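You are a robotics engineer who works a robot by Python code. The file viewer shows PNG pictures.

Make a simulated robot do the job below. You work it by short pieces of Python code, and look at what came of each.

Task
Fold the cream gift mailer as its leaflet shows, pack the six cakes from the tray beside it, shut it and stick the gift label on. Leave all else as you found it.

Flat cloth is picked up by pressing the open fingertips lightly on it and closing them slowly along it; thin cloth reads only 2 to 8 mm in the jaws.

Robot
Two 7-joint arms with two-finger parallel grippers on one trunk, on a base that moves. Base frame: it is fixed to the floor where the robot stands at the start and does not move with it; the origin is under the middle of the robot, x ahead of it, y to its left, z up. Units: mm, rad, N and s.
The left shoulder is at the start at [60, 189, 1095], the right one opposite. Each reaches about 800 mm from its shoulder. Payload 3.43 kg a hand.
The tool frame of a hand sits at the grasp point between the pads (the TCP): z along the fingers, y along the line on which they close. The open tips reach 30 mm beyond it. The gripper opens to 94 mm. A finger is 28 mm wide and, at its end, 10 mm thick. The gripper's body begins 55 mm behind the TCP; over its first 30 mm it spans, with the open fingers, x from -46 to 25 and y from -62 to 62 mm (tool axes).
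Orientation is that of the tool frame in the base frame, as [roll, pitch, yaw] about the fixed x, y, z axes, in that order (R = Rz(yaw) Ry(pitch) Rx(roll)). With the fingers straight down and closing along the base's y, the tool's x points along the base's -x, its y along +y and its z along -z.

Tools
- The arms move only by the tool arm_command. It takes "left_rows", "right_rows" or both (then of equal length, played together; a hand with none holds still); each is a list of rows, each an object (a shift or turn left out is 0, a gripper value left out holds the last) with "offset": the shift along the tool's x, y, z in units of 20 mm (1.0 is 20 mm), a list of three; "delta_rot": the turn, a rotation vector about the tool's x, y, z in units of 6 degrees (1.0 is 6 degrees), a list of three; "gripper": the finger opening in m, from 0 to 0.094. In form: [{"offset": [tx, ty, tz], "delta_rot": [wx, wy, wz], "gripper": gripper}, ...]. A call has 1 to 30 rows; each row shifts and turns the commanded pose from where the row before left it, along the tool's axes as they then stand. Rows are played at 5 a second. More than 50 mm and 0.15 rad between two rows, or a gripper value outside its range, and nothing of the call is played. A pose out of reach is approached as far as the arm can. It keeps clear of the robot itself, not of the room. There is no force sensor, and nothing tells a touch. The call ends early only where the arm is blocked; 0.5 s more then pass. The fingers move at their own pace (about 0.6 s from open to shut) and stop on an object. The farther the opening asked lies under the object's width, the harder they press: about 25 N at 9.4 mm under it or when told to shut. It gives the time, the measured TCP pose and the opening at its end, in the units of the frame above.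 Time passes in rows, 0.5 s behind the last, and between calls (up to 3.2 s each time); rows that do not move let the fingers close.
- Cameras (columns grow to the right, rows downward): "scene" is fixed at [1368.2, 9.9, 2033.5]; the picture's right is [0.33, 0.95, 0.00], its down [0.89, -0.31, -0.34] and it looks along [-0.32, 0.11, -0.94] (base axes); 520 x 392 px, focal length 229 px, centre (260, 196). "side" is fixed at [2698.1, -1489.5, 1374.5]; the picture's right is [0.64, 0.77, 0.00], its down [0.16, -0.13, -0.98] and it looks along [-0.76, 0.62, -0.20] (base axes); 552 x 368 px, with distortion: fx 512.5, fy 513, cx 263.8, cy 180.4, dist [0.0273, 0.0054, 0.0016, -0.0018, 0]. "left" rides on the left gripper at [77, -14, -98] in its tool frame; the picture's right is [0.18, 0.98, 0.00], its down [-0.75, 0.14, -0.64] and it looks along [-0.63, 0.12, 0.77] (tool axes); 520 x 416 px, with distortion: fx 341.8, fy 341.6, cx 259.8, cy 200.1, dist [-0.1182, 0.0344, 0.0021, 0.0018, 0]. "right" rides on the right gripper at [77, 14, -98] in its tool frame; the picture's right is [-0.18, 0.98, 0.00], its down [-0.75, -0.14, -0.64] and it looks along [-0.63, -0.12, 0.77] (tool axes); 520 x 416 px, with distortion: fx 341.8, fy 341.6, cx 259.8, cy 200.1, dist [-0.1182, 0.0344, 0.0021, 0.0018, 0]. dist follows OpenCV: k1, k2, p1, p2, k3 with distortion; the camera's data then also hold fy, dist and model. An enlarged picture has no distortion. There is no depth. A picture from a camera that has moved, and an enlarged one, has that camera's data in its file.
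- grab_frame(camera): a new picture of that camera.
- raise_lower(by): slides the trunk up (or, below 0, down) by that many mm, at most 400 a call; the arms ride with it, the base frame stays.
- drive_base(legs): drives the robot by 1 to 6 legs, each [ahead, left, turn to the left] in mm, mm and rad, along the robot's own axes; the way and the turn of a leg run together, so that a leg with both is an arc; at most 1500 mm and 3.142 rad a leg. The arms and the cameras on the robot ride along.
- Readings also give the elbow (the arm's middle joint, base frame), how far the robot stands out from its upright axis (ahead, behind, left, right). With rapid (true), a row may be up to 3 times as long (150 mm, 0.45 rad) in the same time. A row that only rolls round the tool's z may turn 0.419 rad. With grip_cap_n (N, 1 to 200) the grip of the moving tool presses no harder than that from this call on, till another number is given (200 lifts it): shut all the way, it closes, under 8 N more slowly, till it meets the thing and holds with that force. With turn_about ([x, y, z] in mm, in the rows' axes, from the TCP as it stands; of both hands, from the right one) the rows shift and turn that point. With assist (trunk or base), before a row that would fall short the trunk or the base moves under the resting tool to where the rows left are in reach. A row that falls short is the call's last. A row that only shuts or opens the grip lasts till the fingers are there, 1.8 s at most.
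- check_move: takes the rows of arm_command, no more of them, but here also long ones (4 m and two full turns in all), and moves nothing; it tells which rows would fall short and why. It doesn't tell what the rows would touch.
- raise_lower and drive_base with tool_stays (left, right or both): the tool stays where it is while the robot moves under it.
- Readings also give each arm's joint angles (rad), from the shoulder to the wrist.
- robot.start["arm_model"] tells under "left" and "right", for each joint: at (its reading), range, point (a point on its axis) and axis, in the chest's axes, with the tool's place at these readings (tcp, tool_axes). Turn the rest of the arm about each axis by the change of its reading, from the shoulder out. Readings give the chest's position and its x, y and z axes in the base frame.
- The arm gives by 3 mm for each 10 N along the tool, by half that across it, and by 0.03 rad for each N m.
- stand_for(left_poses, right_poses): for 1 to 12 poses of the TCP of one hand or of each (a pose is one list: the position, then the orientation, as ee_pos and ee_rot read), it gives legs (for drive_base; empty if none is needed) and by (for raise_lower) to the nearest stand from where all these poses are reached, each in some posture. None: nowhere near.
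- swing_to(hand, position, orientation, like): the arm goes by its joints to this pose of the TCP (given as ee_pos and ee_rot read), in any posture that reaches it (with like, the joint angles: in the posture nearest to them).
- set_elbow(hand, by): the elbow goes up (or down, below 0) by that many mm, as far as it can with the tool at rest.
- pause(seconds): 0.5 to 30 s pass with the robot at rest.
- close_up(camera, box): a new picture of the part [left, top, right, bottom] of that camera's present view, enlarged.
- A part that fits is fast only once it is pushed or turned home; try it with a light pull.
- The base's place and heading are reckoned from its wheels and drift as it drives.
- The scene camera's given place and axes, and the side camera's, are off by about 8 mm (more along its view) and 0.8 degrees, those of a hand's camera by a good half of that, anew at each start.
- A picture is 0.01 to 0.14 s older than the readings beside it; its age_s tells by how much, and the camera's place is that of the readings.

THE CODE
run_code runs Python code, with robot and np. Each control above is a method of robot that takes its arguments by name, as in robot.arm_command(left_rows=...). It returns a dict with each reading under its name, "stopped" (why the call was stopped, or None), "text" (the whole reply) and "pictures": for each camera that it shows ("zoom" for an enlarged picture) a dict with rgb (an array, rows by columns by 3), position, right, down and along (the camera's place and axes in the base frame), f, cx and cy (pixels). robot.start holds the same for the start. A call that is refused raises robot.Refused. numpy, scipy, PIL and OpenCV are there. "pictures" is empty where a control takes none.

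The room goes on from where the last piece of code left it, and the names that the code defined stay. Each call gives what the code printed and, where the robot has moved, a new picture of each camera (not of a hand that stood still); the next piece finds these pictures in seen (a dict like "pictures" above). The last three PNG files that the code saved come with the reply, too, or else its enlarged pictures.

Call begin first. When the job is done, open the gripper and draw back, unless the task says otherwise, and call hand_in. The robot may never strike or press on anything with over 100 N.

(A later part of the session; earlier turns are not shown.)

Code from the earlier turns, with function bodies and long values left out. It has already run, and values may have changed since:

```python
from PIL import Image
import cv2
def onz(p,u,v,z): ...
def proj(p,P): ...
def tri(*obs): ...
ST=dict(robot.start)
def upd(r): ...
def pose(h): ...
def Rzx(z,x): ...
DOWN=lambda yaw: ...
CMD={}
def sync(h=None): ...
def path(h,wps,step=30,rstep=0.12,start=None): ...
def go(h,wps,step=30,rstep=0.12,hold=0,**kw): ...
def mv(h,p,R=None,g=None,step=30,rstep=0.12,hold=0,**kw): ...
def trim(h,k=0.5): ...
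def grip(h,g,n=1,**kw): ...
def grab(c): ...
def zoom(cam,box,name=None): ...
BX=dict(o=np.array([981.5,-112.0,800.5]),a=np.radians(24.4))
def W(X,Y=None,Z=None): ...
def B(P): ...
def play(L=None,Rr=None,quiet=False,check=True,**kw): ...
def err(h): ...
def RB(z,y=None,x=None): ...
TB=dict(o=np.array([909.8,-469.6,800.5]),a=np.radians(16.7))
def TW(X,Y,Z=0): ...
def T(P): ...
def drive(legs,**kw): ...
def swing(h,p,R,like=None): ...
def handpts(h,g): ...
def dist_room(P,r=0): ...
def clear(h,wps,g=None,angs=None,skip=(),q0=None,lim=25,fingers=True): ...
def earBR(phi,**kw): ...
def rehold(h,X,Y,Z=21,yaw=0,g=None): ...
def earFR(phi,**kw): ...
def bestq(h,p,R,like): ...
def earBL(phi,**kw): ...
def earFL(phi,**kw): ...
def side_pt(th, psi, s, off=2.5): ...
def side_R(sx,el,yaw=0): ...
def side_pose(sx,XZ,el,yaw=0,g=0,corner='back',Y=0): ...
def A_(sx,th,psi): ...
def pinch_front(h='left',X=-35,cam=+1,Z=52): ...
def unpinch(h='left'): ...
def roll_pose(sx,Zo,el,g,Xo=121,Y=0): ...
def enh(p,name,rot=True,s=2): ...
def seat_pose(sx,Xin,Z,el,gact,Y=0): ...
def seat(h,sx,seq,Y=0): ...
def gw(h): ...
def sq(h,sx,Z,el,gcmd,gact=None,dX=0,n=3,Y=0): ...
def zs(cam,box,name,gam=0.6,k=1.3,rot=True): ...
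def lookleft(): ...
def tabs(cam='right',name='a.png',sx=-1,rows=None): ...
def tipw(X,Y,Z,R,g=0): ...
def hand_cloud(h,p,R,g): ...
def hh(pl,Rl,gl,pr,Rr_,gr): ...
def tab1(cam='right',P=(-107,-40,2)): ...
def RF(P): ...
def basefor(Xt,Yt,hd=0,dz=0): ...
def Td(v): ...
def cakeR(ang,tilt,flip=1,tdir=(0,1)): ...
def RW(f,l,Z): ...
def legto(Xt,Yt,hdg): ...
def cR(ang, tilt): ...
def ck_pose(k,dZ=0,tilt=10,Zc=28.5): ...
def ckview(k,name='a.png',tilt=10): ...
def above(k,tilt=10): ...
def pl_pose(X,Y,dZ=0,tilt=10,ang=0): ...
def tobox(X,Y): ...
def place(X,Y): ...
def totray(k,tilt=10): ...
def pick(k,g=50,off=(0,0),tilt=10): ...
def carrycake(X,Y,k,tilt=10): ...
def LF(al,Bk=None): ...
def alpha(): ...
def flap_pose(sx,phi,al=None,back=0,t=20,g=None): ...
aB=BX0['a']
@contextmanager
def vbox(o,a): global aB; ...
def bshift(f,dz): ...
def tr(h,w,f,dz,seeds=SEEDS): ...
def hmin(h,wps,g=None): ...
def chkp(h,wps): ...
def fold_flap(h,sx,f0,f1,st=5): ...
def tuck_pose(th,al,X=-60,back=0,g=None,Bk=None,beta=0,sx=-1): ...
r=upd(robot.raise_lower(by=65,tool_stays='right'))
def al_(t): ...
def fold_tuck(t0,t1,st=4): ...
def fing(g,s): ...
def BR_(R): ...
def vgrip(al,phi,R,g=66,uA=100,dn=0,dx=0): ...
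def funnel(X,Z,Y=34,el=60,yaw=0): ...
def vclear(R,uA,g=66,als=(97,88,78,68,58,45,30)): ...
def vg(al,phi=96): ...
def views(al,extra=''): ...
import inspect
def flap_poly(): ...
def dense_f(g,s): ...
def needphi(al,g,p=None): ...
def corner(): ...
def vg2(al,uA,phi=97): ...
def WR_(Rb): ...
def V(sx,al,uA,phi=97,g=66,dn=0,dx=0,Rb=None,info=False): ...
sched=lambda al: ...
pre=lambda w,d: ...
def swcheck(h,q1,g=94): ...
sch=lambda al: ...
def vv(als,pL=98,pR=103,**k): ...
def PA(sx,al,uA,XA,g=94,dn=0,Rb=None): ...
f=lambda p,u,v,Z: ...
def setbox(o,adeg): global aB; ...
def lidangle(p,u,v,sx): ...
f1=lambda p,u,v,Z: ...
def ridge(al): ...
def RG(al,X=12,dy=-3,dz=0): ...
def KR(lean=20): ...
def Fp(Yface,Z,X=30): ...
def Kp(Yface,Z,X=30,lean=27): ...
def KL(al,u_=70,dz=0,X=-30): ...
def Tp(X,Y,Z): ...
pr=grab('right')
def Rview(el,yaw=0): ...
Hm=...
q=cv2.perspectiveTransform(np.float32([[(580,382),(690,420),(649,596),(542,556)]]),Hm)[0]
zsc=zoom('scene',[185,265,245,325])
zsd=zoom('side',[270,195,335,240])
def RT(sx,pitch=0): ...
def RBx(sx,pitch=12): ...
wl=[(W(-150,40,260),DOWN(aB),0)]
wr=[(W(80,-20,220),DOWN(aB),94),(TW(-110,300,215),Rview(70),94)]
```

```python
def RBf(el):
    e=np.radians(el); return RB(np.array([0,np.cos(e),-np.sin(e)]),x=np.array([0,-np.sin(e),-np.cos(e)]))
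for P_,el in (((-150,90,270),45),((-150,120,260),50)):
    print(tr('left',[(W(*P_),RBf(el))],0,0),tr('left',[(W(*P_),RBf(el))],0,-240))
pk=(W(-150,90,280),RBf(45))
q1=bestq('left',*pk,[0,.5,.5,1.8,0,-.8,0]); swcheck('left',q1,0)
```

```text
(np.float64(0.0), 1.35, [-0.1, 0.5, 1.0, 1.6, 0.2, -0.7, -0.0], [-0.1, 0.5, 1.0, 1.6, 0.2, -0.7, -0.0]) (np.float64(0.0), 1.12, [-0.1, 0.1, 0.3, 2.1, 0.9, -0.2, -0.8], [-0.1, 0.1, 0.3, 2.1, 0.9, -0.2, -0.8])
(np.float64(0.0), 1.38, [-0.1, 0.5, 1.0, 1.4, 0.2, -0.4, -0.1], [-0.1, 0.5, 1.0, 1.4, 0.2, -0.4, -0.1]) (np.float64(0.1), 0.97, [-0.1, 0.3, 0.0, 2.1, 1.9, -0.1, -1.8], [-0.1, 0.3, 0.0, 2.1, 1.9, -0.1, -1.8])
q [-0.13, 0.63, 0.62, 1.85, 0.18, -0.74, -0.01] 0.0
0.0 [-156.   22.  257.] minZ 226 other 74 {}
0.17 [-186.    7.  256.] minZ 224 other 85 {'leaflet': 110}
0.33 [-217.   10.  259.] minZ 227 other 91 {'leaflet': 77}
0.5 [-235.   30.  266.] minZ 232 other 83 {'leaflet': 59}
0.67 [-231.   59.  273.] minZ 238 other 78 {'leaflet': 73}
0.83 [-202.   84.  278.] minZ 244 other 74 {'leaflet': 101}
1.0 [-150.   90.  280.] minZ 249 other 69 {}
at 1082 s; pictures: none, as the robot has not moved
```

```python
wr=[(W(90,-20,220),RBf(75),94),(TW(-130,290,215),Rview(62),94)]
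clear('right',wr,lim=60); print(chkp('right',wr),tr('right',wr[1:],0,-220))
go('right',wr,hold=1)
p,R=CMD['left']; mv('left',p+[0,0,50],hold=1)
pk=(W(-140,90,320),RBf(42)); q1=bestq('left',*pk,[0,.5,.5,1.8,0,-.8,0])
swing('left',*pk,like=q1); mv('left',W(-140,90,250),quiet=True)
r=upd(robot.raise_lower(by=-235,tool_stays='both')); upd(robot.pause(seconds=0.5)); print(r['stopped'],ST['chest position']); err('left'); err('right'); sync()
pr=grab('right'); Image.fromarray(np.asarray(pr['rgb']).astype(np.uint8)[::-1,::-1]).resize((1040,832),Image.LANCZOS).save('a.png')
```

```text
right clear: {}
every row is in reach (6) (np.float64(0.0), 0.47, [-0.1, 0.7, 0.1, 1.4, 0.4, 0.5, -0.7], [-0.1, 0.7, 0.1, 1.4, 0.4, 0.5, -0.7])
right B [125.9 203.2 215.3] errB [-1.6  1.9  0.3] rerr [-0.002, 0.001, 0.002] g 94.0 q [-0.07, 1.35, -0.19, 1.45, -1.94, -0.18, 1.62] t 1085.6
Traceback (most recent call last):
  File "code244", line 5, in <module>
    p,R=CMD['left']; mv('left',p+[0,0,50],hold=1)
                     ~~^^^^^^^^^^^^^^^^^^^^^^^^^^
  File "code14", line 36, in mv
    def mv(h,p,R=None,g=None,step=30,rstep=0.12,hold=0,**kw): return go(h,[(p,R,g)],step,rstep,hold,**kw)
                                                                     ~~^^^^^^^^^^^^^^^^^^^^^^^^^^^^^^^^^^
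  File "code14", line 35, in go
    return play(**{('L' if h=='left' else 'Rr'):P},**kw)
  File "code19", line 17, in play
    if not c['text'].startswith('every row is in reach'): raise Short(f'chunk {i}: '+c['text'])
                                                          ^^^^^^^^^^^^^^^^^^^^^^^^^^^^^^^^^^^^^
Short: chunk 0: left hand would fall short: row 1, 2 (row 1: joint 5 at its end (1 is at the shoulder); short by 24.0 mm and 0.0 rad; another posture of the arm reaches the last pose; with assist the robot looks for a place from which the rows are in reach)
at 1086 s; pictures: scene, right, side
```

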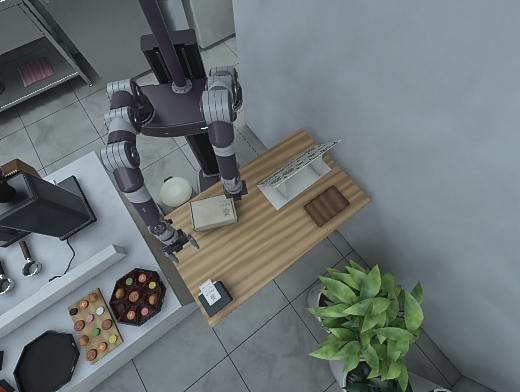

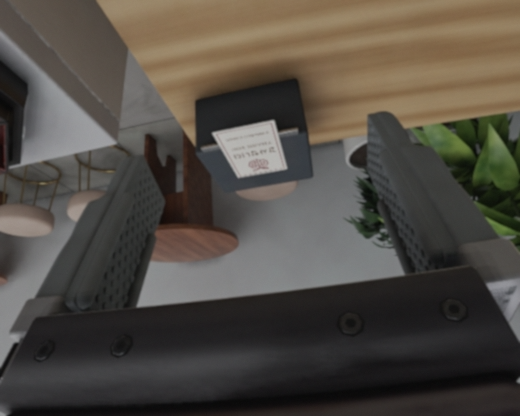

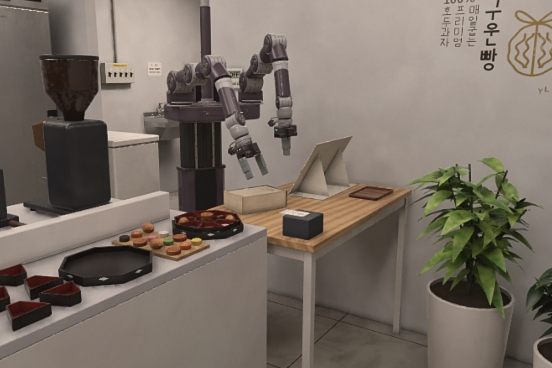

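```python
pr=grab('right'); zlab=zs('right',[185,75,325,187],'a.png',0.8,1.1)
r=upd(robot.raise_lower(by=50)); upd(robot.pause(seconds=0.5)); sync()
pk=(W(-110,90,320),RBf(42)); q1=bestq('left',*pk,[0,.5,.5,1.8,0,-.8,0]); swcheck('left',q1,0)
```

```text
q [-0.26, 0.68, 0.64, 1.8, 0.31, -0.82, -0.01] 0.0
0.0 [-155.   22.  305.] minZ 275 other 216 {}
0.17 [-178.    4.  302.] minZ 270 other 233 {}
0.33 [-204.    6.  303.] minZ 271 other 229 {'leaflet': 99}
0.5 [-217.   26.  308.] minZ 275 other 228 {'leaflet': 85}
0.67 [-208.   57.  314.] minZ 280 other 228 {'leaflet': 97}
0.83 [-171.   84.  318.] minZ 285 other 206 {}
1.0 [-110.   90.  320.] minZ 290 other 177 {}
at 1087 s; pictures: scene, right, left, side, a.png
```

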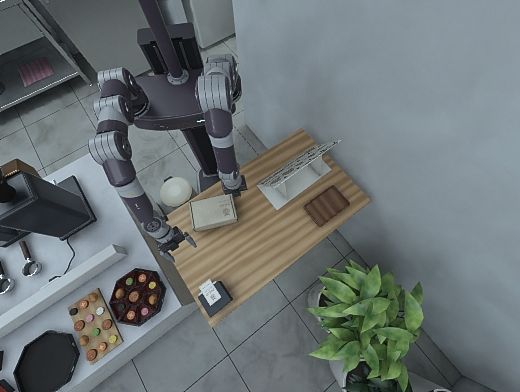

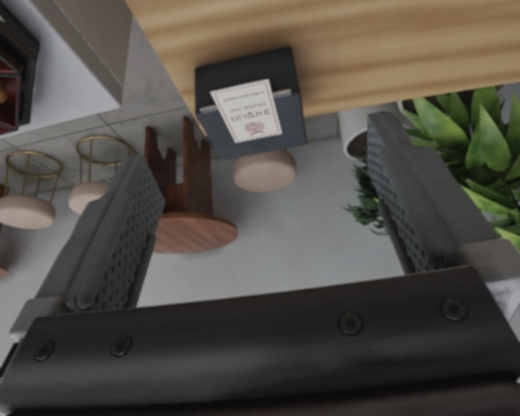

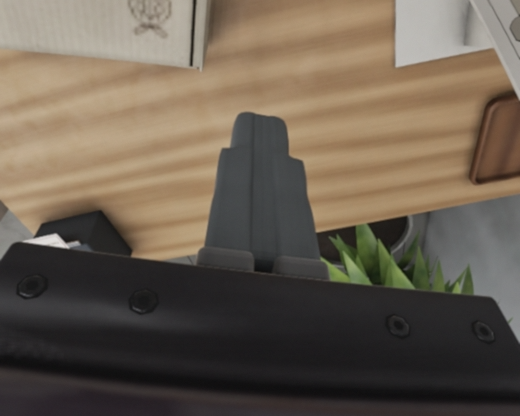

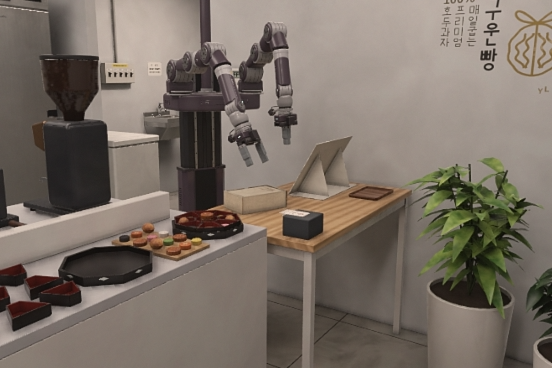

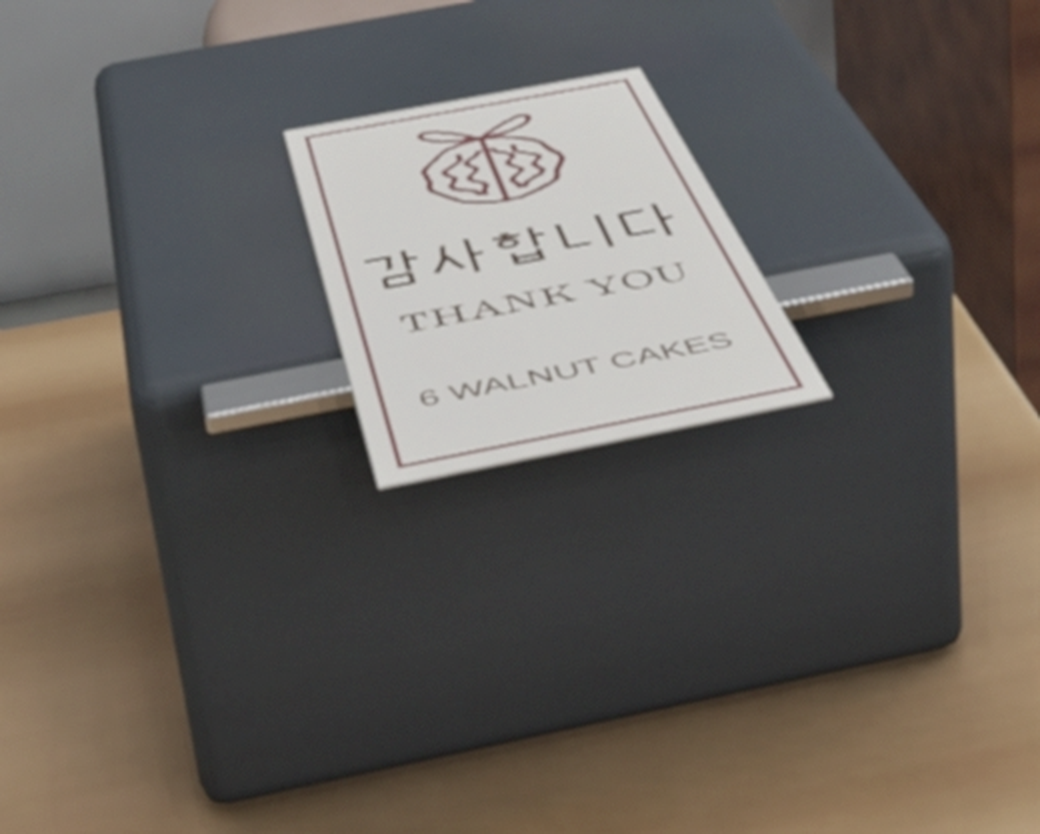

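```python
LP=[(379,489),(833,397),(640,67),(283,131)]
ft=lambda p,u,v,Z: np.round(T(onz(p,520-u/2,416-v/2,800.5+Z)),1)
for Z in (74,77,80):
    Q=np.array([ft(zlab,u,v,Z) for u,v in LP]); print(Z,Q[:,:2].tolist(),np.round([np.linalg.norm(Q[i]-Q[(i+1)%4]) for i in range(4)],1),'bar',ft(zlab,208,416,Z-2)[:2],ft(zlab,912,280,Z-2)[:2])
print('base',ft(zlab,215,800,-1),ft(zlab,955,642,-1))
swing('left',*pk,like=q1); mv('left',W(-120,90,260),quiet=True)
wr=[(TW(-130,310,200),Rview(20),60)]; print(chkp('right',wr)); clear('right',wr,lim=60); print(hmin('right',wr))
```

```text
74 [[-134.2, 440.4], [-73.1, 442.0], [-75.3, 544.0], [-136.6, 542.6]] [ 61.1 102.   61.3 102.2] bar [-154.8  466.8] [-53.1 468.8]
77 [[-134.4, 436.3], [-74.3, 437.8], [-76.4, 538.3], [-136.8, 536.9]] [ 60.1 100.5  60.4 100.6] bar [-154.7  462.3] [-54.6 464.3]
80 [[-134.7, 432.1], [-75.5, 433.6], [-77.6, 532.5], [-137.0, 531.1]] [59.2 98.9 59.4 99. ] bar [-154.6  457.8] [-56.  459.7]
base [-163.5  474.6   -1. ] [-45.6 476.7  -1. ]
None
left B [-109.4   89.5  320.3] errB [ 0.6 -0.5  0.3] rerr [0.001, 0.001, 0.003] g 0.0 q [-0.26, 0.68, 0.55, 1.89, 0.32, -0.82, -0.01] t 1091.4
every row is in reach (3)
right clear: {('cam', 'SR'): (60, 0)}
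187
at 1092 s; pictures: scene, left, side
```

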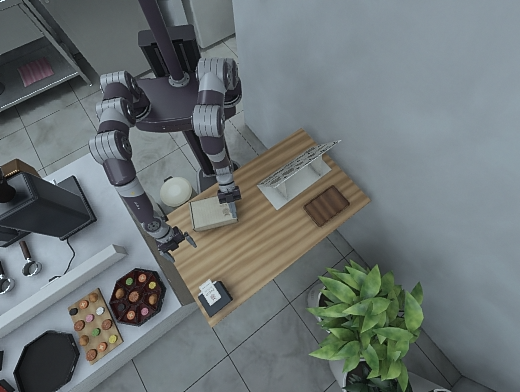

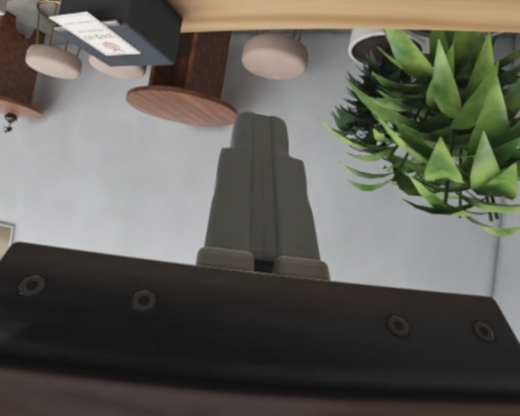

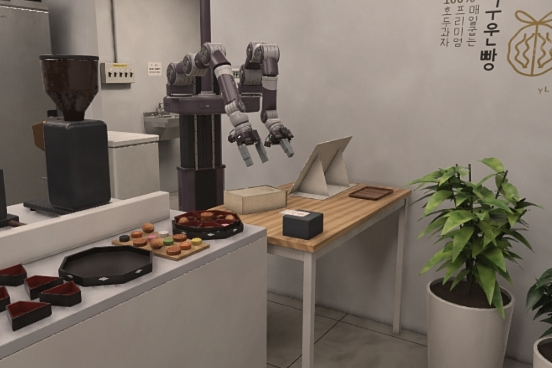

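```python
LY=np.radians(1.3); ldir=np.array([-np.sin(LY),np.cos(LY),0]); L0=np.array([-104.4,436.3,77.6])
def RL_(pitch=0):
    b=np.radians(pitch); return Rzx(Td(ldir*np.cos(b)+[0,0,-np.sin(b)]),Td([-np.cos(LY),-np.sin(LY),0]))
def LG(s,dz=0,dx=0,g=30,pitch=0):
    R=RL_(pitch); tip=TW(*(L0+s*ldir+[dx,0,dz])); return (tip-30*R[:,2],R,g)
wr=[(TW(-110,320,250),Rview(25),30),(TW(-105,340,230),RL_(15),30)]
print(chkp('right',wr)); clear('right',wr,lim=60); print(hmin('right',wr))
go('right',wr,hold=1)
r=upd(robot.raise_lower(by=-290,tool_stays='both')); upd(robot.pause(seconds=0.5)); print(r['stopped'],r['text'].split('\n')[0],ST['chest position']); err('left'); err('right'); sync()
wr=[LG(-50,60),LG(-40,0),LG(18,0)]; print(chkp('right',wr)); clear('right',wr,lim=50)
```

```text
every row is in reach (10)
right clear: {}
160
right B [132.4 255.4 231.2] errB [ 0.7 -1.5  1.2] rerr [-0.001, -0.005, -0.001] g 30.0 q [0.04, 1.53, 0.18, 1.05, -0.57, -0.98, 1.77] t 1097.7
None t: 1100.6 [548.2, -58.8, 1358.6]
left B [-118.3   88.2  260.7] errB [ 1.7 -1.8  0.7] rerr [0.001, 0.0, 0.001] g 0.0 q [-0.24, 0.78, 0.58, 1.82, 0.27, -0.88, 0.02] t 1101.1
right B [131.8 256.3 232.3] errB [ 0.1 -0.7  2.3] rerr [-0.001, -0.005, -0.001] g 30.0 q [0.04, 1.48, 0.16, 1.13, -0.57, -0.99, 1.77] t 1101.1
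right hand would fall short: row 2, 3, 4, 5 (row 2: the arm would meet the robot's body; short by 29.0 mm and 0.07 rad; the last pose is in reach with the trunk moved by -300.0 mm; with assist the robot looks for a place from which the rows are in reach) (5)
right clear: {('finger', 'disp'): (-20, 2), ('cam', 'Bk'): (47, 1), ('cam', 'lid'): (47, 1), ('arm', 'SR'): (43, 2), ('finger', 'table'): (49, 2), ('body', 'table'): (31, 2), ('cam', 'SR'): (50, 1), ('arm', 'table'): (34, 2), ('arm', 'Bk'): (46, 2), ('arm', 'BR'): (46, 2)}
at 1101 s; pictures: scene, right, side
```

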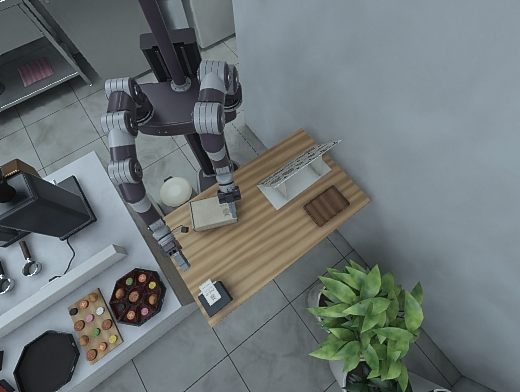

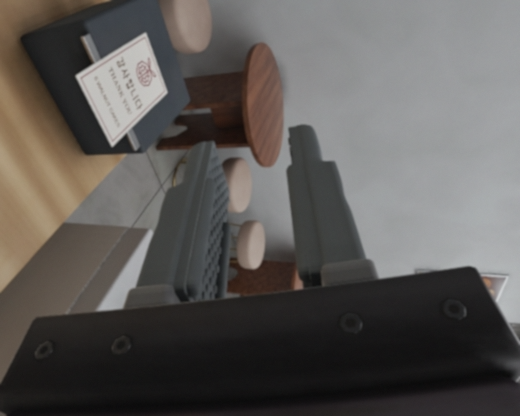

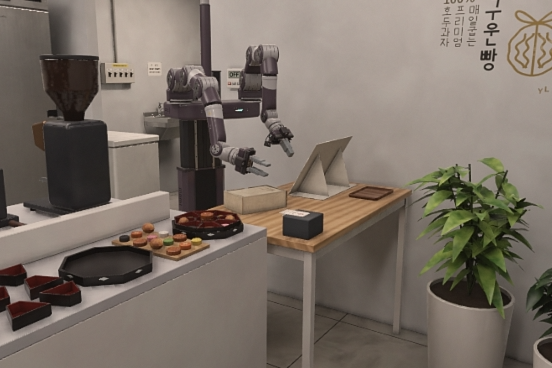

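```python
print(r['text'])
pr=grab('right'); zlab2=zs('right',[40,15,210,151],'a.png',0.8,1.1)
```

```text
t: 1100.6
left_ee_pos: [1062.0, -5.9, 1061.2]
left_ee_rot: [-3.142, 0.839, 3.043]
left_gripper_width: 0.0
left_joint angles: [-0.237, 0.778, 0.585, 1.822, 0.272, -0.885, 0.016]
left_elbow: [882.0, 18.2, 1472.1]
right_ee_pos: [1203.9, -272.1, 1032.2]
right_ee_rot: [1.835, 0.004, 1.884]
right_gripper_width: 30.0
right_joint angles: [0.035, 1.478, 0.164, 1.134, -0.571, -0.993, 1.766]
right_elbow: [887.8, -309.8, 1327.2]
right hand out of reach, approached as far as the arm can: row 1
trunk travel left (down, up): [-931.0, 59.0]
robot x, y, heading: [542.2, -59.8, -0.137]
stands out: [721.0, 263.0, 268.0, 265.0]
chest position: [548.2, -58.8, 1358.5]
chest axes: [[0.9899, -0.1416, -0.0024], [0.1416, 0.9899, 0.0003], [0.0024, -0.0006, 1.0]]
at 1101 s; pictures: a.png
```

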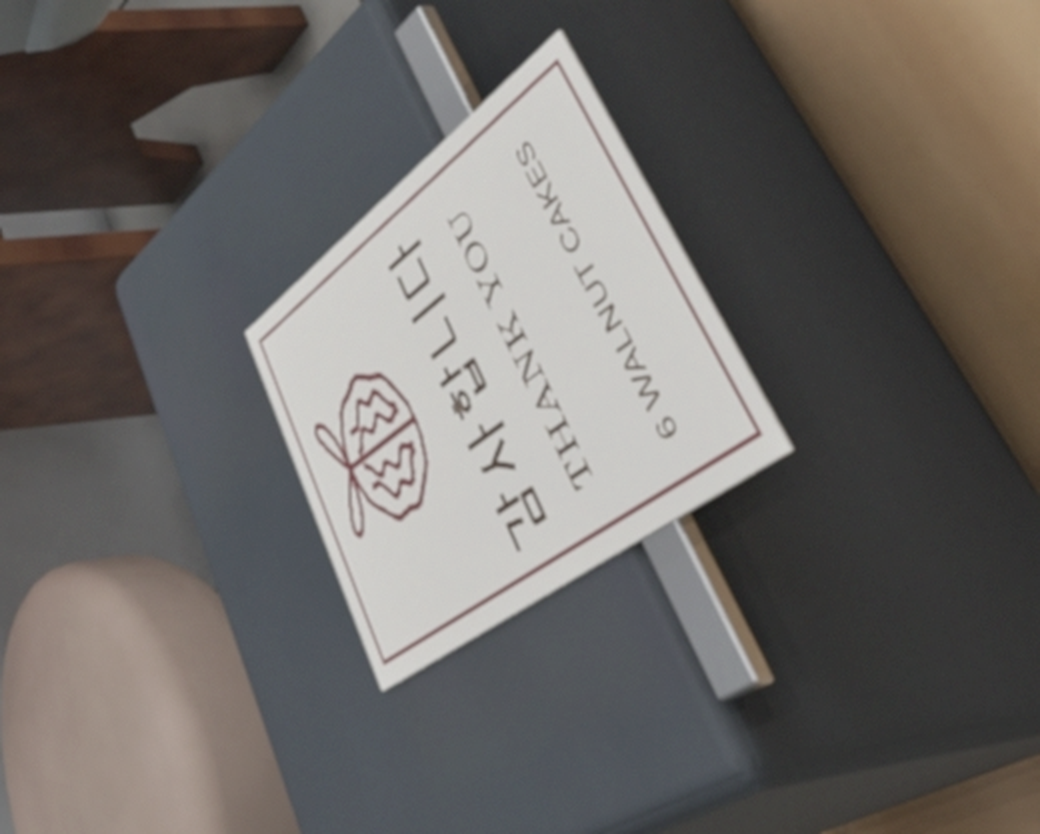

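```python
LP2=[(794,450),(561,29),(244,333),(383,691)]
for Z in (76,78,80):
    Q=np.array([ft(zlab2,u,v,Z) for u,v in LP2]); print(Z,Q[:,:2].tolist(),np.round([np.linalg.norm(Q[i]-Q[(i+1)%4]) for i in range(4)],1))
for (u,v),(u2,v2) in zip(LP,LP2):
    X_,e=tri((zlab,520-u/2,416-v/2),(zlab2,520-u2/2,416-v2/2)); print(np.round(T(X_),1),e)
def both_up(dz):
    play(L=path('left',[(CMD['left'][0]+[0,0,dz],None,None)],25,0.1),Rr=path('right',[(CMD['right'][0]+[0,0,dz],None,None)],25,0.1))
def trunk(dz):
    r=upd(robot.raise_lower(by=dz)); upd(robot.pause(seconds=0.5)); sync(); print(ST['chest position'],B(pose('left')[0]),B(pose('right')[0]))
both_up(70); trunk(-130); both_up(100); trunk(-130)
wr=[LG(-50,60),LG(-40,0),LG(18,0)]; print(chkp('right',wr)); clear('right',wr,lim=50)
```

```text
76 [[-137.9, 434.2], [-78.3, 435.9], [-81.4, 535.6], [-141.0, 533.5]] [59.6 99.7 59.6 99.3]
78 [[-138.4, 432.3], [-79.4, 433.9], [-82.5, 532.7], [-141.4, 530.6]] [59.  98.8 58.9 98.3]
80 [[-138.8, 430.4], [-80.4, 432.0], [-83.5, 529.7], [-141.8, 527.6]] [58.4 97.7 58.3 97.2]
[-136.1  435.7   76. ] [2.0, 2.0]
[-75.3 439.1  74.4] [2.0, 2.0]
[-76.7 544.8  71.7] [2.4, 2.4]
[-138.6  537.6   74.9] [2.4, 2.4]
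left B [-118.9   86.3  330.4] errB [-0.6 -1.9 -0.3] rerr [-0.0, 0.001, 0.001] g 0.0 q [-0.24, 0.56, 0.53, 1.97, 0.3, -0.77, -0.03] t 1102.3
right B [132.7 257.4 299.7] errB [ 0.9  1.1 -2.6] rerr [-0.001, -0.0, -0.003] g 30.0 q [0.04, 1.24, 0.2, 1.33, -0.57, -0.99, 1.77] t 1102.3
[547.5, -59.2, 1231.6] [-118.7   86.5  200.7] [131.8 256.3 171.7]
left B [-117.8   87.4  300.1] errB [ 0.8  0.9 -0.6] rerr [0.0, 0.0, 0.0] g 0.0 q [-0.24, 0.29, 0.4, 2.1, 0.43, -0.52, -0.19] t 1106.3
right B [131.2 257.2 271.5] errB [-0.6  0.9 -0.2] rerr [-0.001, -0.002, -0.0] g 30.0 q [0.04, 0.97, 0.19, 1.51, -0.61, -0.91, 1.84] t 1106.3
[547.1, -58.3, 1100.4] [-118.5   86.6  171. ] [132.6 256.2 141.2]
every row is in reach (5)
right clear: {('finger', 'disp'): (-20, 2), ('cam', 'Bk'): (47, 1), ('cam', 'lid'): (47, 1), ('arm', 'SR'): (41, 2), ('finger', 'table'): (49, 2), ('body', 'table'): (31, 2), ('cam', 'SR'): (50, 1), ('arm', 'table'): (34, 2), ('arm', 'Bk'): (44, 2), ('arm', 'BR'): (45, 2), ('arm', 'lid'): (50, 2), ('arm', 'IR'): (48, 2)}
at 1109 s; pictures: scene, right, left, side
```

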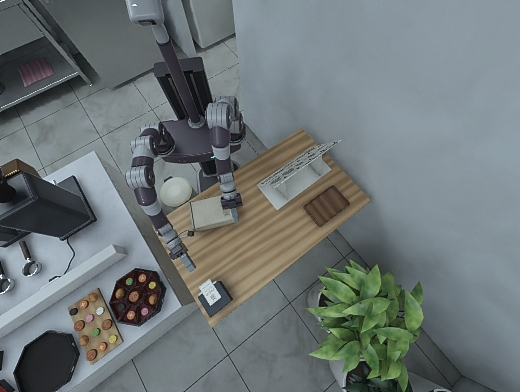

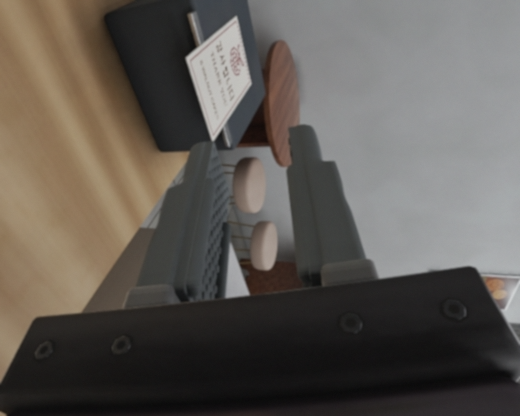

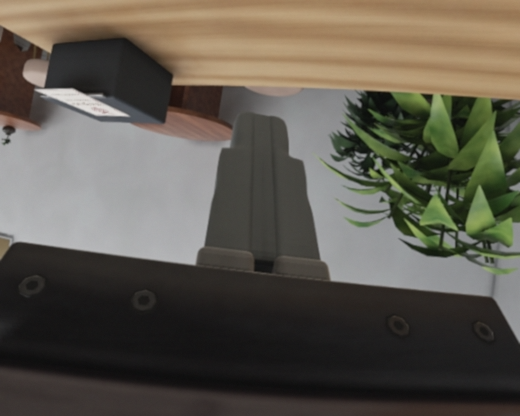

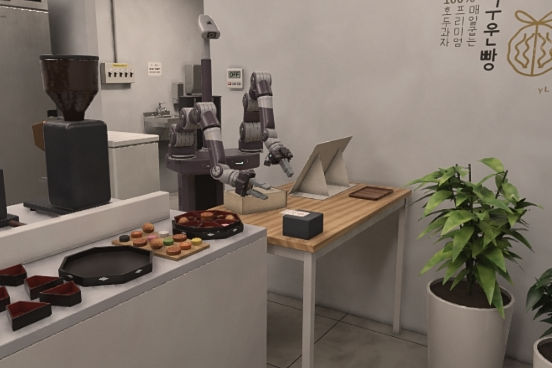

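```python
LY=np.radians(1.6); ldir=np.array([-np.sin(LY),np.cos(LY),0]); L0=np.array([-107,435.6,76.0])
go('right',[LG(-45,45),LG(-30,0),LG(-15,0)],step=15,hold=2); trim('right')
pr=grab('right'); zlab3=zs('right',[160,10,360,170],'a.png',0.8,1.1)
z=zoom('side',[250,190,330,245]); Image.fromarray(np.asarray(z['rgb']).astype(np.uint8)).resize((1104,760),Image.LANCZOS).save('b.png')
z=zoom('scene',[175,245,245,315]); Image.fromarray(np.asarray(z['rgb']).astype(np.uint8)).resize((900,900),Image.LANCZOS).save('c.png')
```

```text
right B [111.2 302.5  76.3] errB [-0.5 -1.   0.3] rerr [0.004, 0.002, -0.003] g 30.0 q [-0.01, 1.42, 0.13, 1.06, -0.51, -1.1, 1.82] t 1111.3
at 1111 s; pictures: scene, right, side, a.png, b.png, c.png
```

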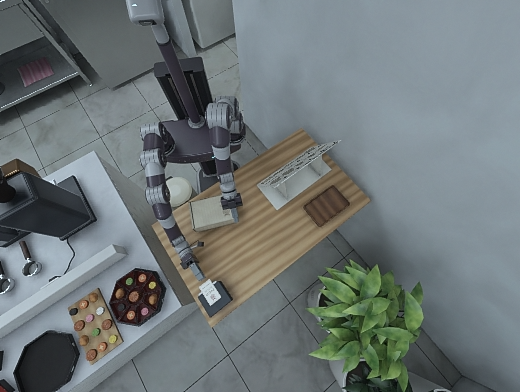

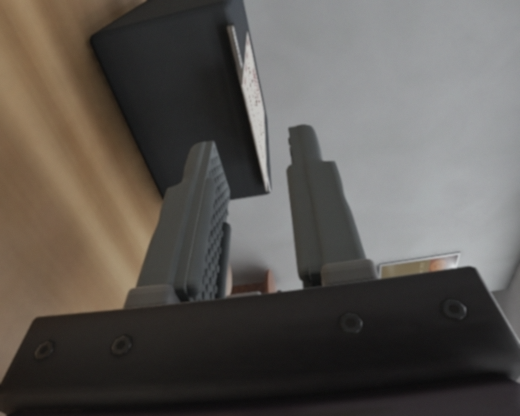

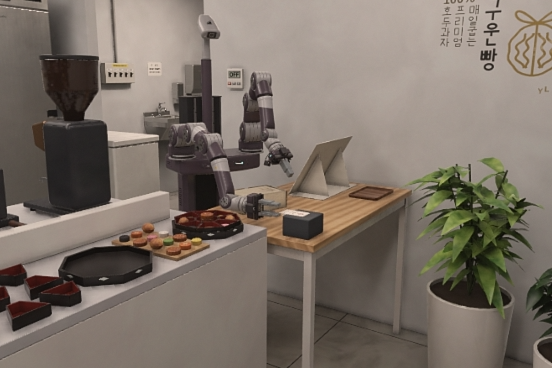

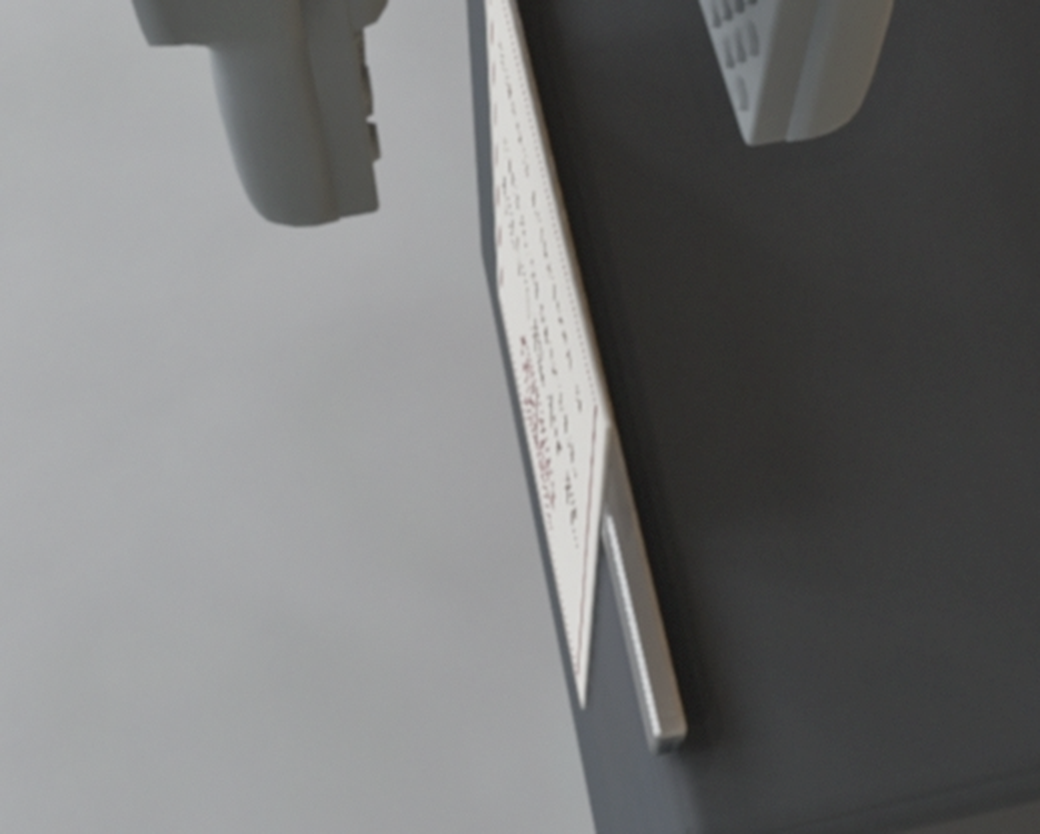

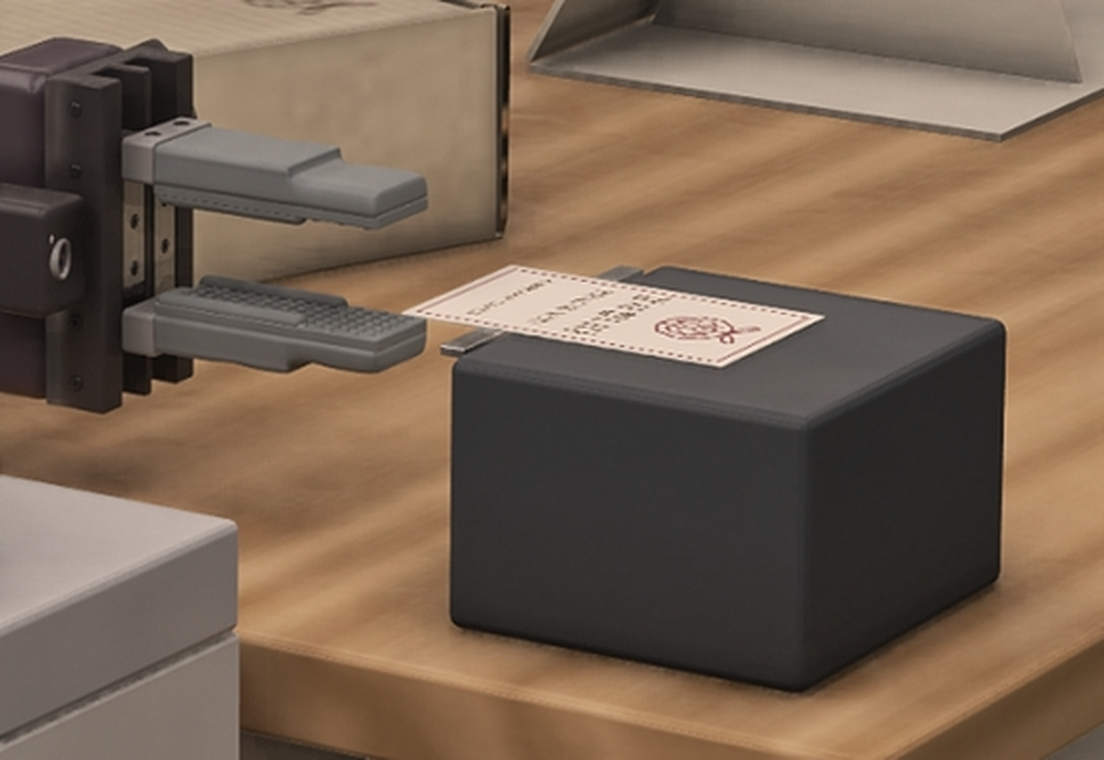

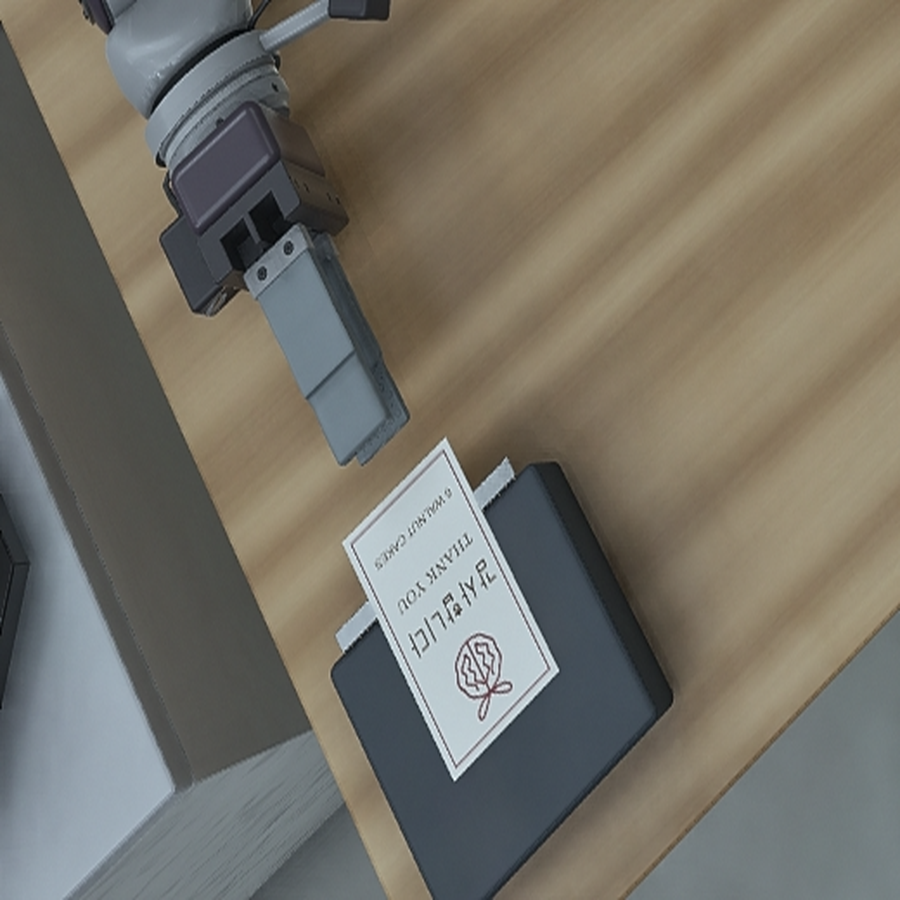

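```python
p,R=pose('right'); pj=lambda z,P: np.round((np.array([520,416])-proj(z,np.array([p+R@np.array(x,float) for x in P])))*2).tolist()
print('fingers',pj(zlab3,[(14,15,30),(14,-15,30)]))
for y in (-1,0,1,2): print(y,pj(zlab3,[(30,y,45),(30,y,145),(-30,y,145),(0,y,45)]))
```

```text
fingers [[388.0, 230.0], [735.0, 167.0]]
-1 [[612.0, 445.0], [580.0, 721.0], [495.0, 299.0], [540.0, 141.0]]
0 [[600.0, 448.0], [572.0, 722.0], [488.0, 300.0], [530.0, 143.0]]
1 [[589.0, 450.0], [565.0, 724.0], [482.0, 301.0], [520.0, 145.0]]
2 [[577.0, 452.0], [557.0, 726.0], [475.0, 302.0], [510.0, 147.0]]
at 1111 s; pictures: none, as the robot has not moved
```

```python
go('right',[LG(17,-0.6)],step=6,hold=2)
grip('right',14,n=2); grip('right',0,grip_cap_n=25)
def labviews():
    z=zoom('side',[240,185,330,245]); Image.fromarray(np.asarray(z['rgb']).astype(np.uint8)).resize((1104,736),Image.LANCZOS).save('b.png')
    grab('right'); zs('right',[160,0,400,192],'a.png',0.8,1.1)
labviews()
go('right',[LG(12,1,g=0),LG(2,4,g=0)],step=2,hold=2)
z=zoom('side',[240,185,330,245]); Image.fromarray(np.asarray(z['rgb']).astype(np.uint8)).resize((1104,736),Image.LANCZOS).save('c.png')
```

```text
right B [ 98.  333.9  76.3] errB [-0.7  1.2  0.9] rerr [0.004, 0.002, -0.003] g 30.0 q [-0.04, 1.54, 0.04, 0.88, -0.52, -0.97, 1.88] t 1112.9
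right B [ 98.2 334.2  76. ] errB [-0.5  1.4  0.6] rerr [0.003, 0.0, 0.006] g 14.0 q [-0.03, 1.55, 0.04, 0.87, -0.54, -0.97, 1.9] t 1113.7
right B [ 98.2 334.3  75.9] errB [-0.5  1.5  0.5] rerr [0.003, 0.0, 0.006] g 0.0 q [-0.03, 1.55, 0.04, 0.87, -0.54, -0.96, 1.9] t 1114.3
right B [105.  319.8  79.7] errB [ 0.2  0.7 -0.3] rerr [0.002, 0.002, 0.006] g 0.0 q [-0.02, 1.47, 0.09, 0.98, -0.53, -1.03, 1.86] t 1116.6
at 1117 s; pictures: scene, right, side, b.png, a.png, c.png
```

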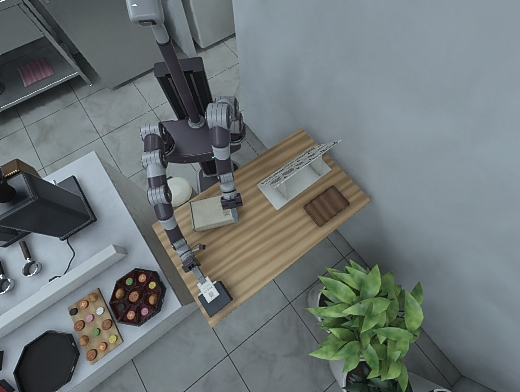

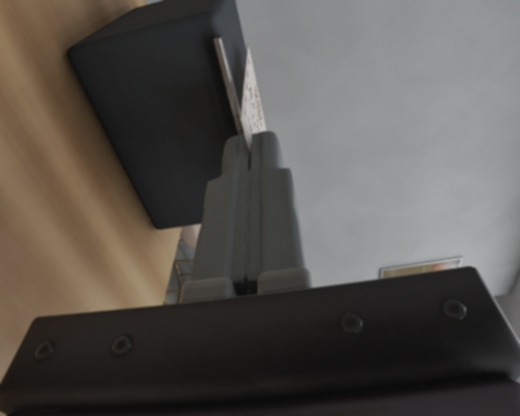

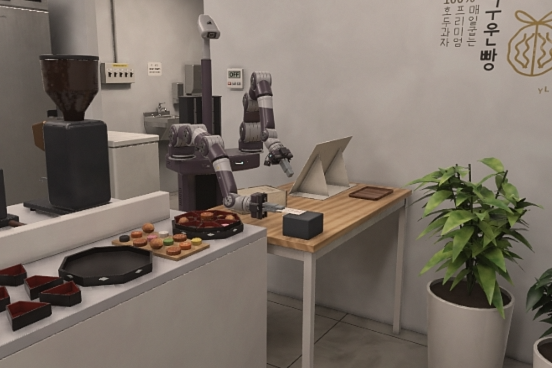

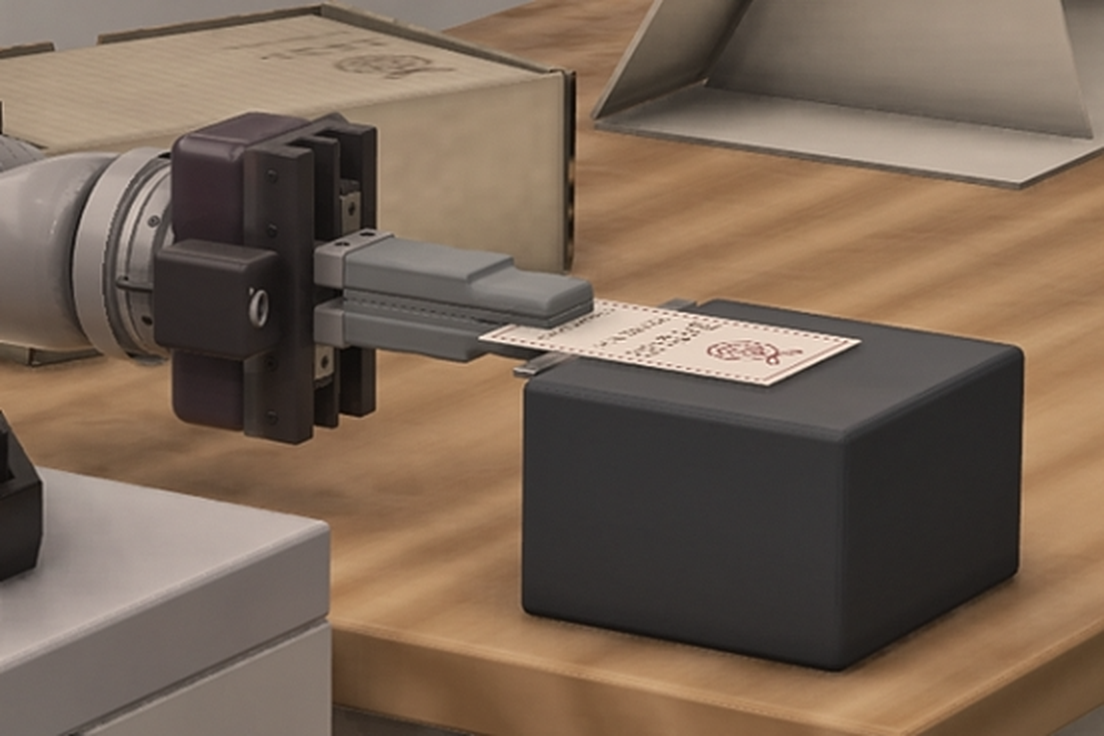

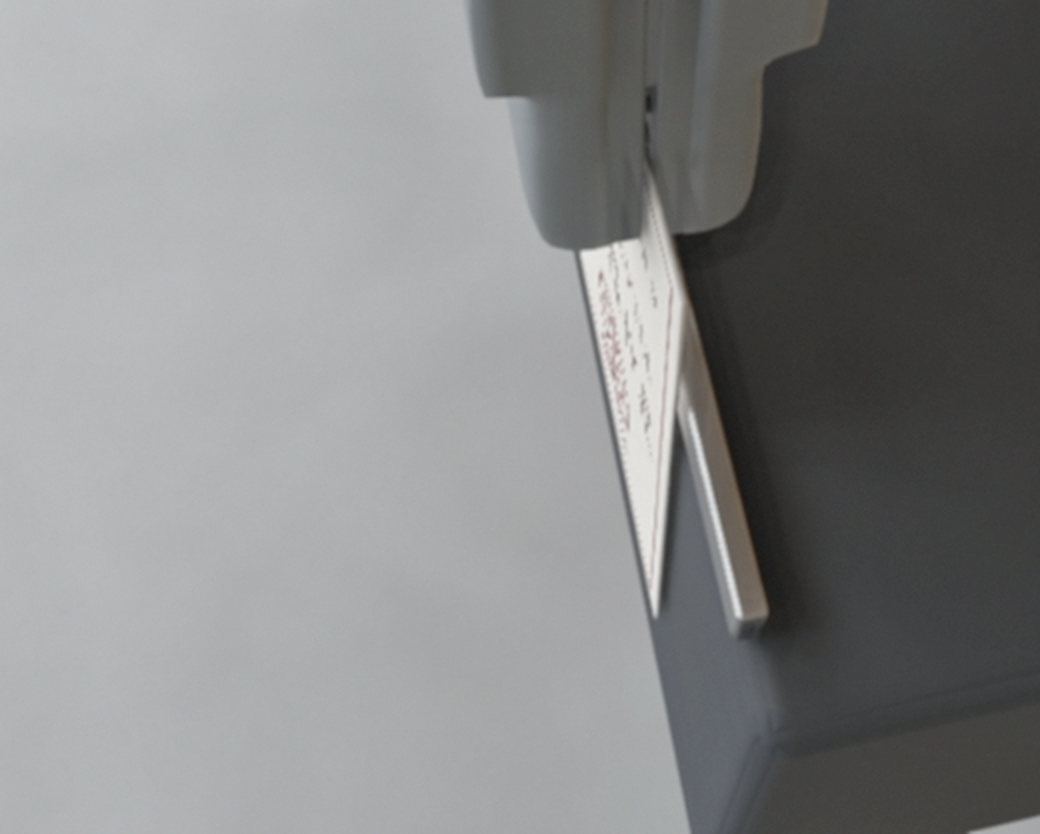

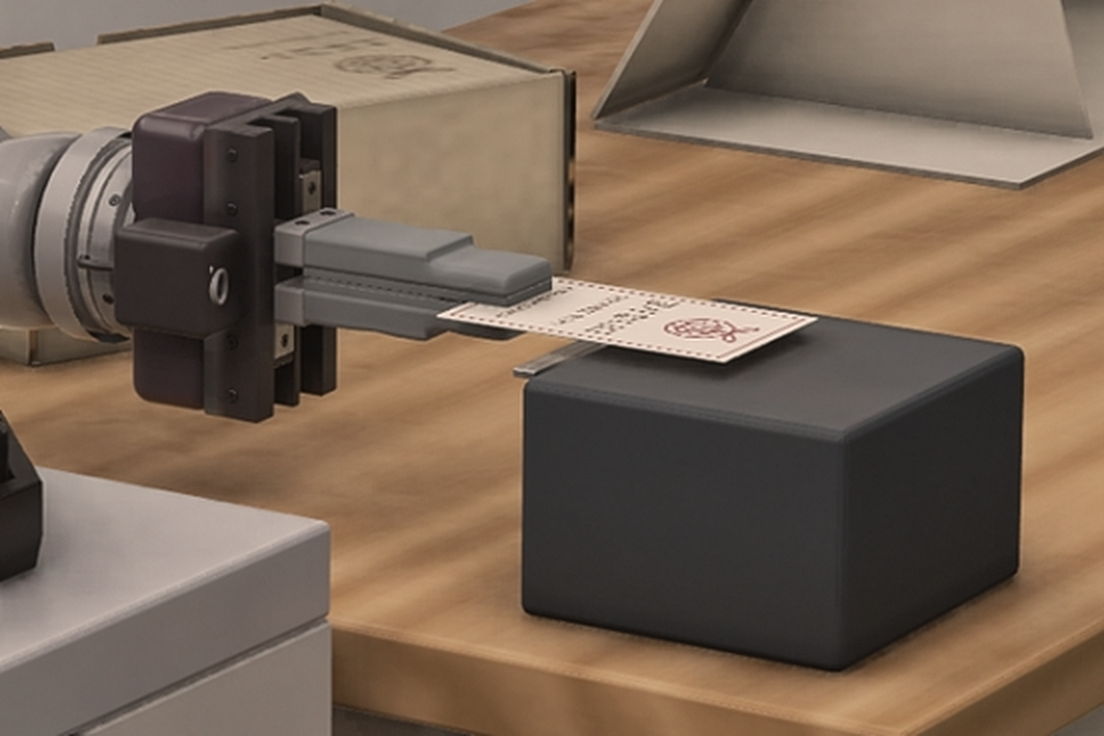

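```python
go('right',[LG(-15,25,g=0),LG(-45,75,g=0)],step=12,hold=1)
GR=17.0   # tips cover this much of the label
def LP_(beta=12,dz=0,dX=0,dY=0,yaw=0):
    b=np.radians(beta); y=np.radians(yaw); d=np.array([-np.sin(y),np.cos(y),0]); z=d*np.cos(b)+[0,0,-np.sin(b)]
    R=RB(z,x=np.array([-np.cos(y),-np.sin(y),0])); far=np.array([20+dX,dY,77.0+dz])+50*d
    return (W(far-z*(100-GR+30)),R,0)
for f_,dz in ((0,100),(0,170),(-70,100),(-70,170),(-120,100),(-120,170)):
    print(f_,dz,tr('right',[LP_(dz=60),LP_(),LP_(dY=-50),LP_(dY=-60,dz=80)],f_,dz),'|',tr('left',[Tp(20,38,130),Tp(20,38,75),Tp(20,-38,75)],f_,dz))
```

```text
right B [123.3 278.4 150.8] errB [-0.6  2.3 -0.2] rerr [-0.002, 0.0, 0.002] g 0.0 q [0.02, 1.1, 0.21, 1.36, -0.54, -1.16, 1.81] t 1118.7
0 100 (np.float64(0.0), 0.44, [-1.0, 0.6, 1.2, 1.7, 0.9, -1.5, 1.8], [-1.3, 0.5, 1.1, 1.9, 1.2, -1.5, 2.0]) | (np.float64(0.0), 0.36, [-0.5, 0.8, 0.2, 1.6, -0.0, 0.6, 0.5], [-0.6, 0.8, 0.3, 1.8, -0.0, 0.3, 0.6])
0 170 (np.float64(0.0), 0.44, [-1.0, 0.9, 1.2, 1.4, 0.9, -1.6, 1.9], [-1.3, 0.8, 1.1, 1.6, 1.2, -1.5, 2.0]) | (np.float64(0.0), 0.47, [-0.5, 1.0, 0.2, 1.5, -0.0, 0.5, 0.5], [-0.6, 1.0, 0.3, 1.6, -0.0, 0.2, 0.6])
-70 100 (np.float64(0.0), 0.45, [-0.8, 0.6, 1.1, 1.6, 0.7, -1.5, 1.7], [-1.0, 0.5, 1.1, 1.8, 0.9, -1.5, 1.8]) | (np.float64(0.1), 0.15, [-0.4, 1.0, 0.1, 1.2, -0.0, 0.8, 0.5], [-0.5, 0.9, 0.2, 1.5, -0.0, 0.5, 0.5])
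-70 170 (np.float64(0.0), 0.44, [-0.8, 0.9, 1.1, 1.3, 0.7, -1.5, 1.7], [-1.0, 0.8, 1.2, 1.5, 0.9, -1.6, 1.8]) | (np.float64(0.0), 0.24, [-0.4, 1.2, 0.1, 1.2, -0.0, 0.7, 0.5], [-0.5, 1.1, 0.2, 1.4, -0.0, 0.4, 0.5])
-120 100 (np.float64(0.0), 0.5, [-0.6, 0.6, 1.1, 1.5, 0.6, -1.4, 1.6], [-0.8, 0.5, 1.1, 1.7, 0.7, -1.5, 1.7]) | None
-120 170 (np.float64(0.0), 0.49, [-0.6, 0.9, 1.1, 1.2, 0.6, -1.4, 1.6], [-0.8, 0.8, 1.2, 1.4, 0.7, -1.5, 1.7]) | (np.float64(0.2), 0.02, [-0.4, 1.4, -0.0, 0.8, -0.0, 0.9, 0.4], [-0.4, 1.2, 0.1, 1.2, -0.0, 0.6, 0.5])
at 1119 s; pictures: scene, right, side
```

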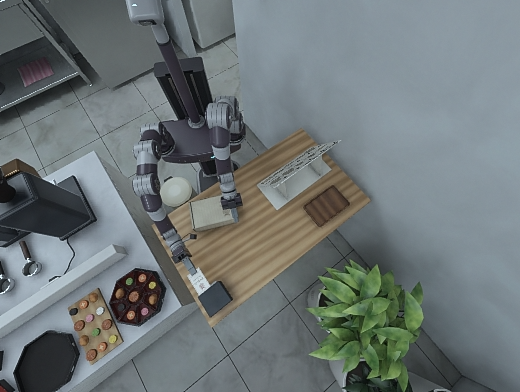

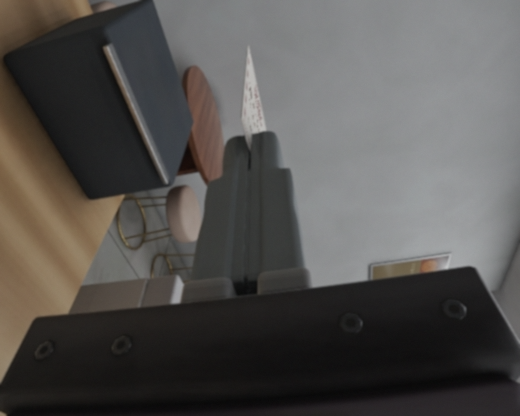

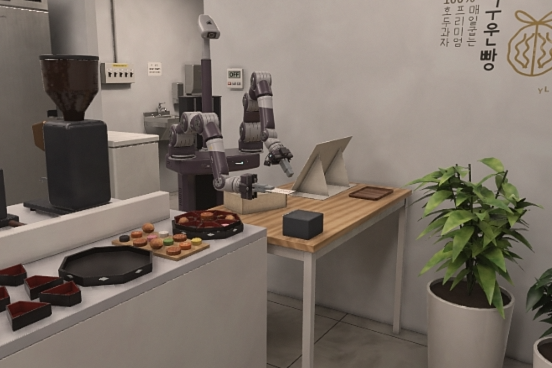

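```python
trunk(130); drive([[-70,0,0]])
wl=[(W(-40,20,250),RBf(65),70),(Tp(15,30,185)[0],DOWN(aB),80)]
print(chkp('left',wl),hmin('left',wl)); clear('left',wl,lim=50)
wr=[(W(190,90,230),CMD['right'][1],0)]
print(chkp('right',wr),hmin('right',wr)); clear('right',wr,lim=50)
```

```text
[548.2, -59.7, 1227.7] [-119.1   88.5  300.7] [123.6 276.3 282.1]
None robot [474.6, -50.6, -0.144] T [-526.4 -296.4   -0.5] chest [476.7, -49.3, 1227.8]
left hand would fall short: row 3, 4 (row 3: joint 5 at its end (1 is at the shoulder); short by 6.0 mm and 0.035 rad; another posture of the arm reaches the last pose; with assist the robot looks for a place from which the rows are in reach) (4) 8
left clear: {}
every row is in reach (3) 167
right clear: {}
at 1123 s; pictures: scene, right, left, side
```

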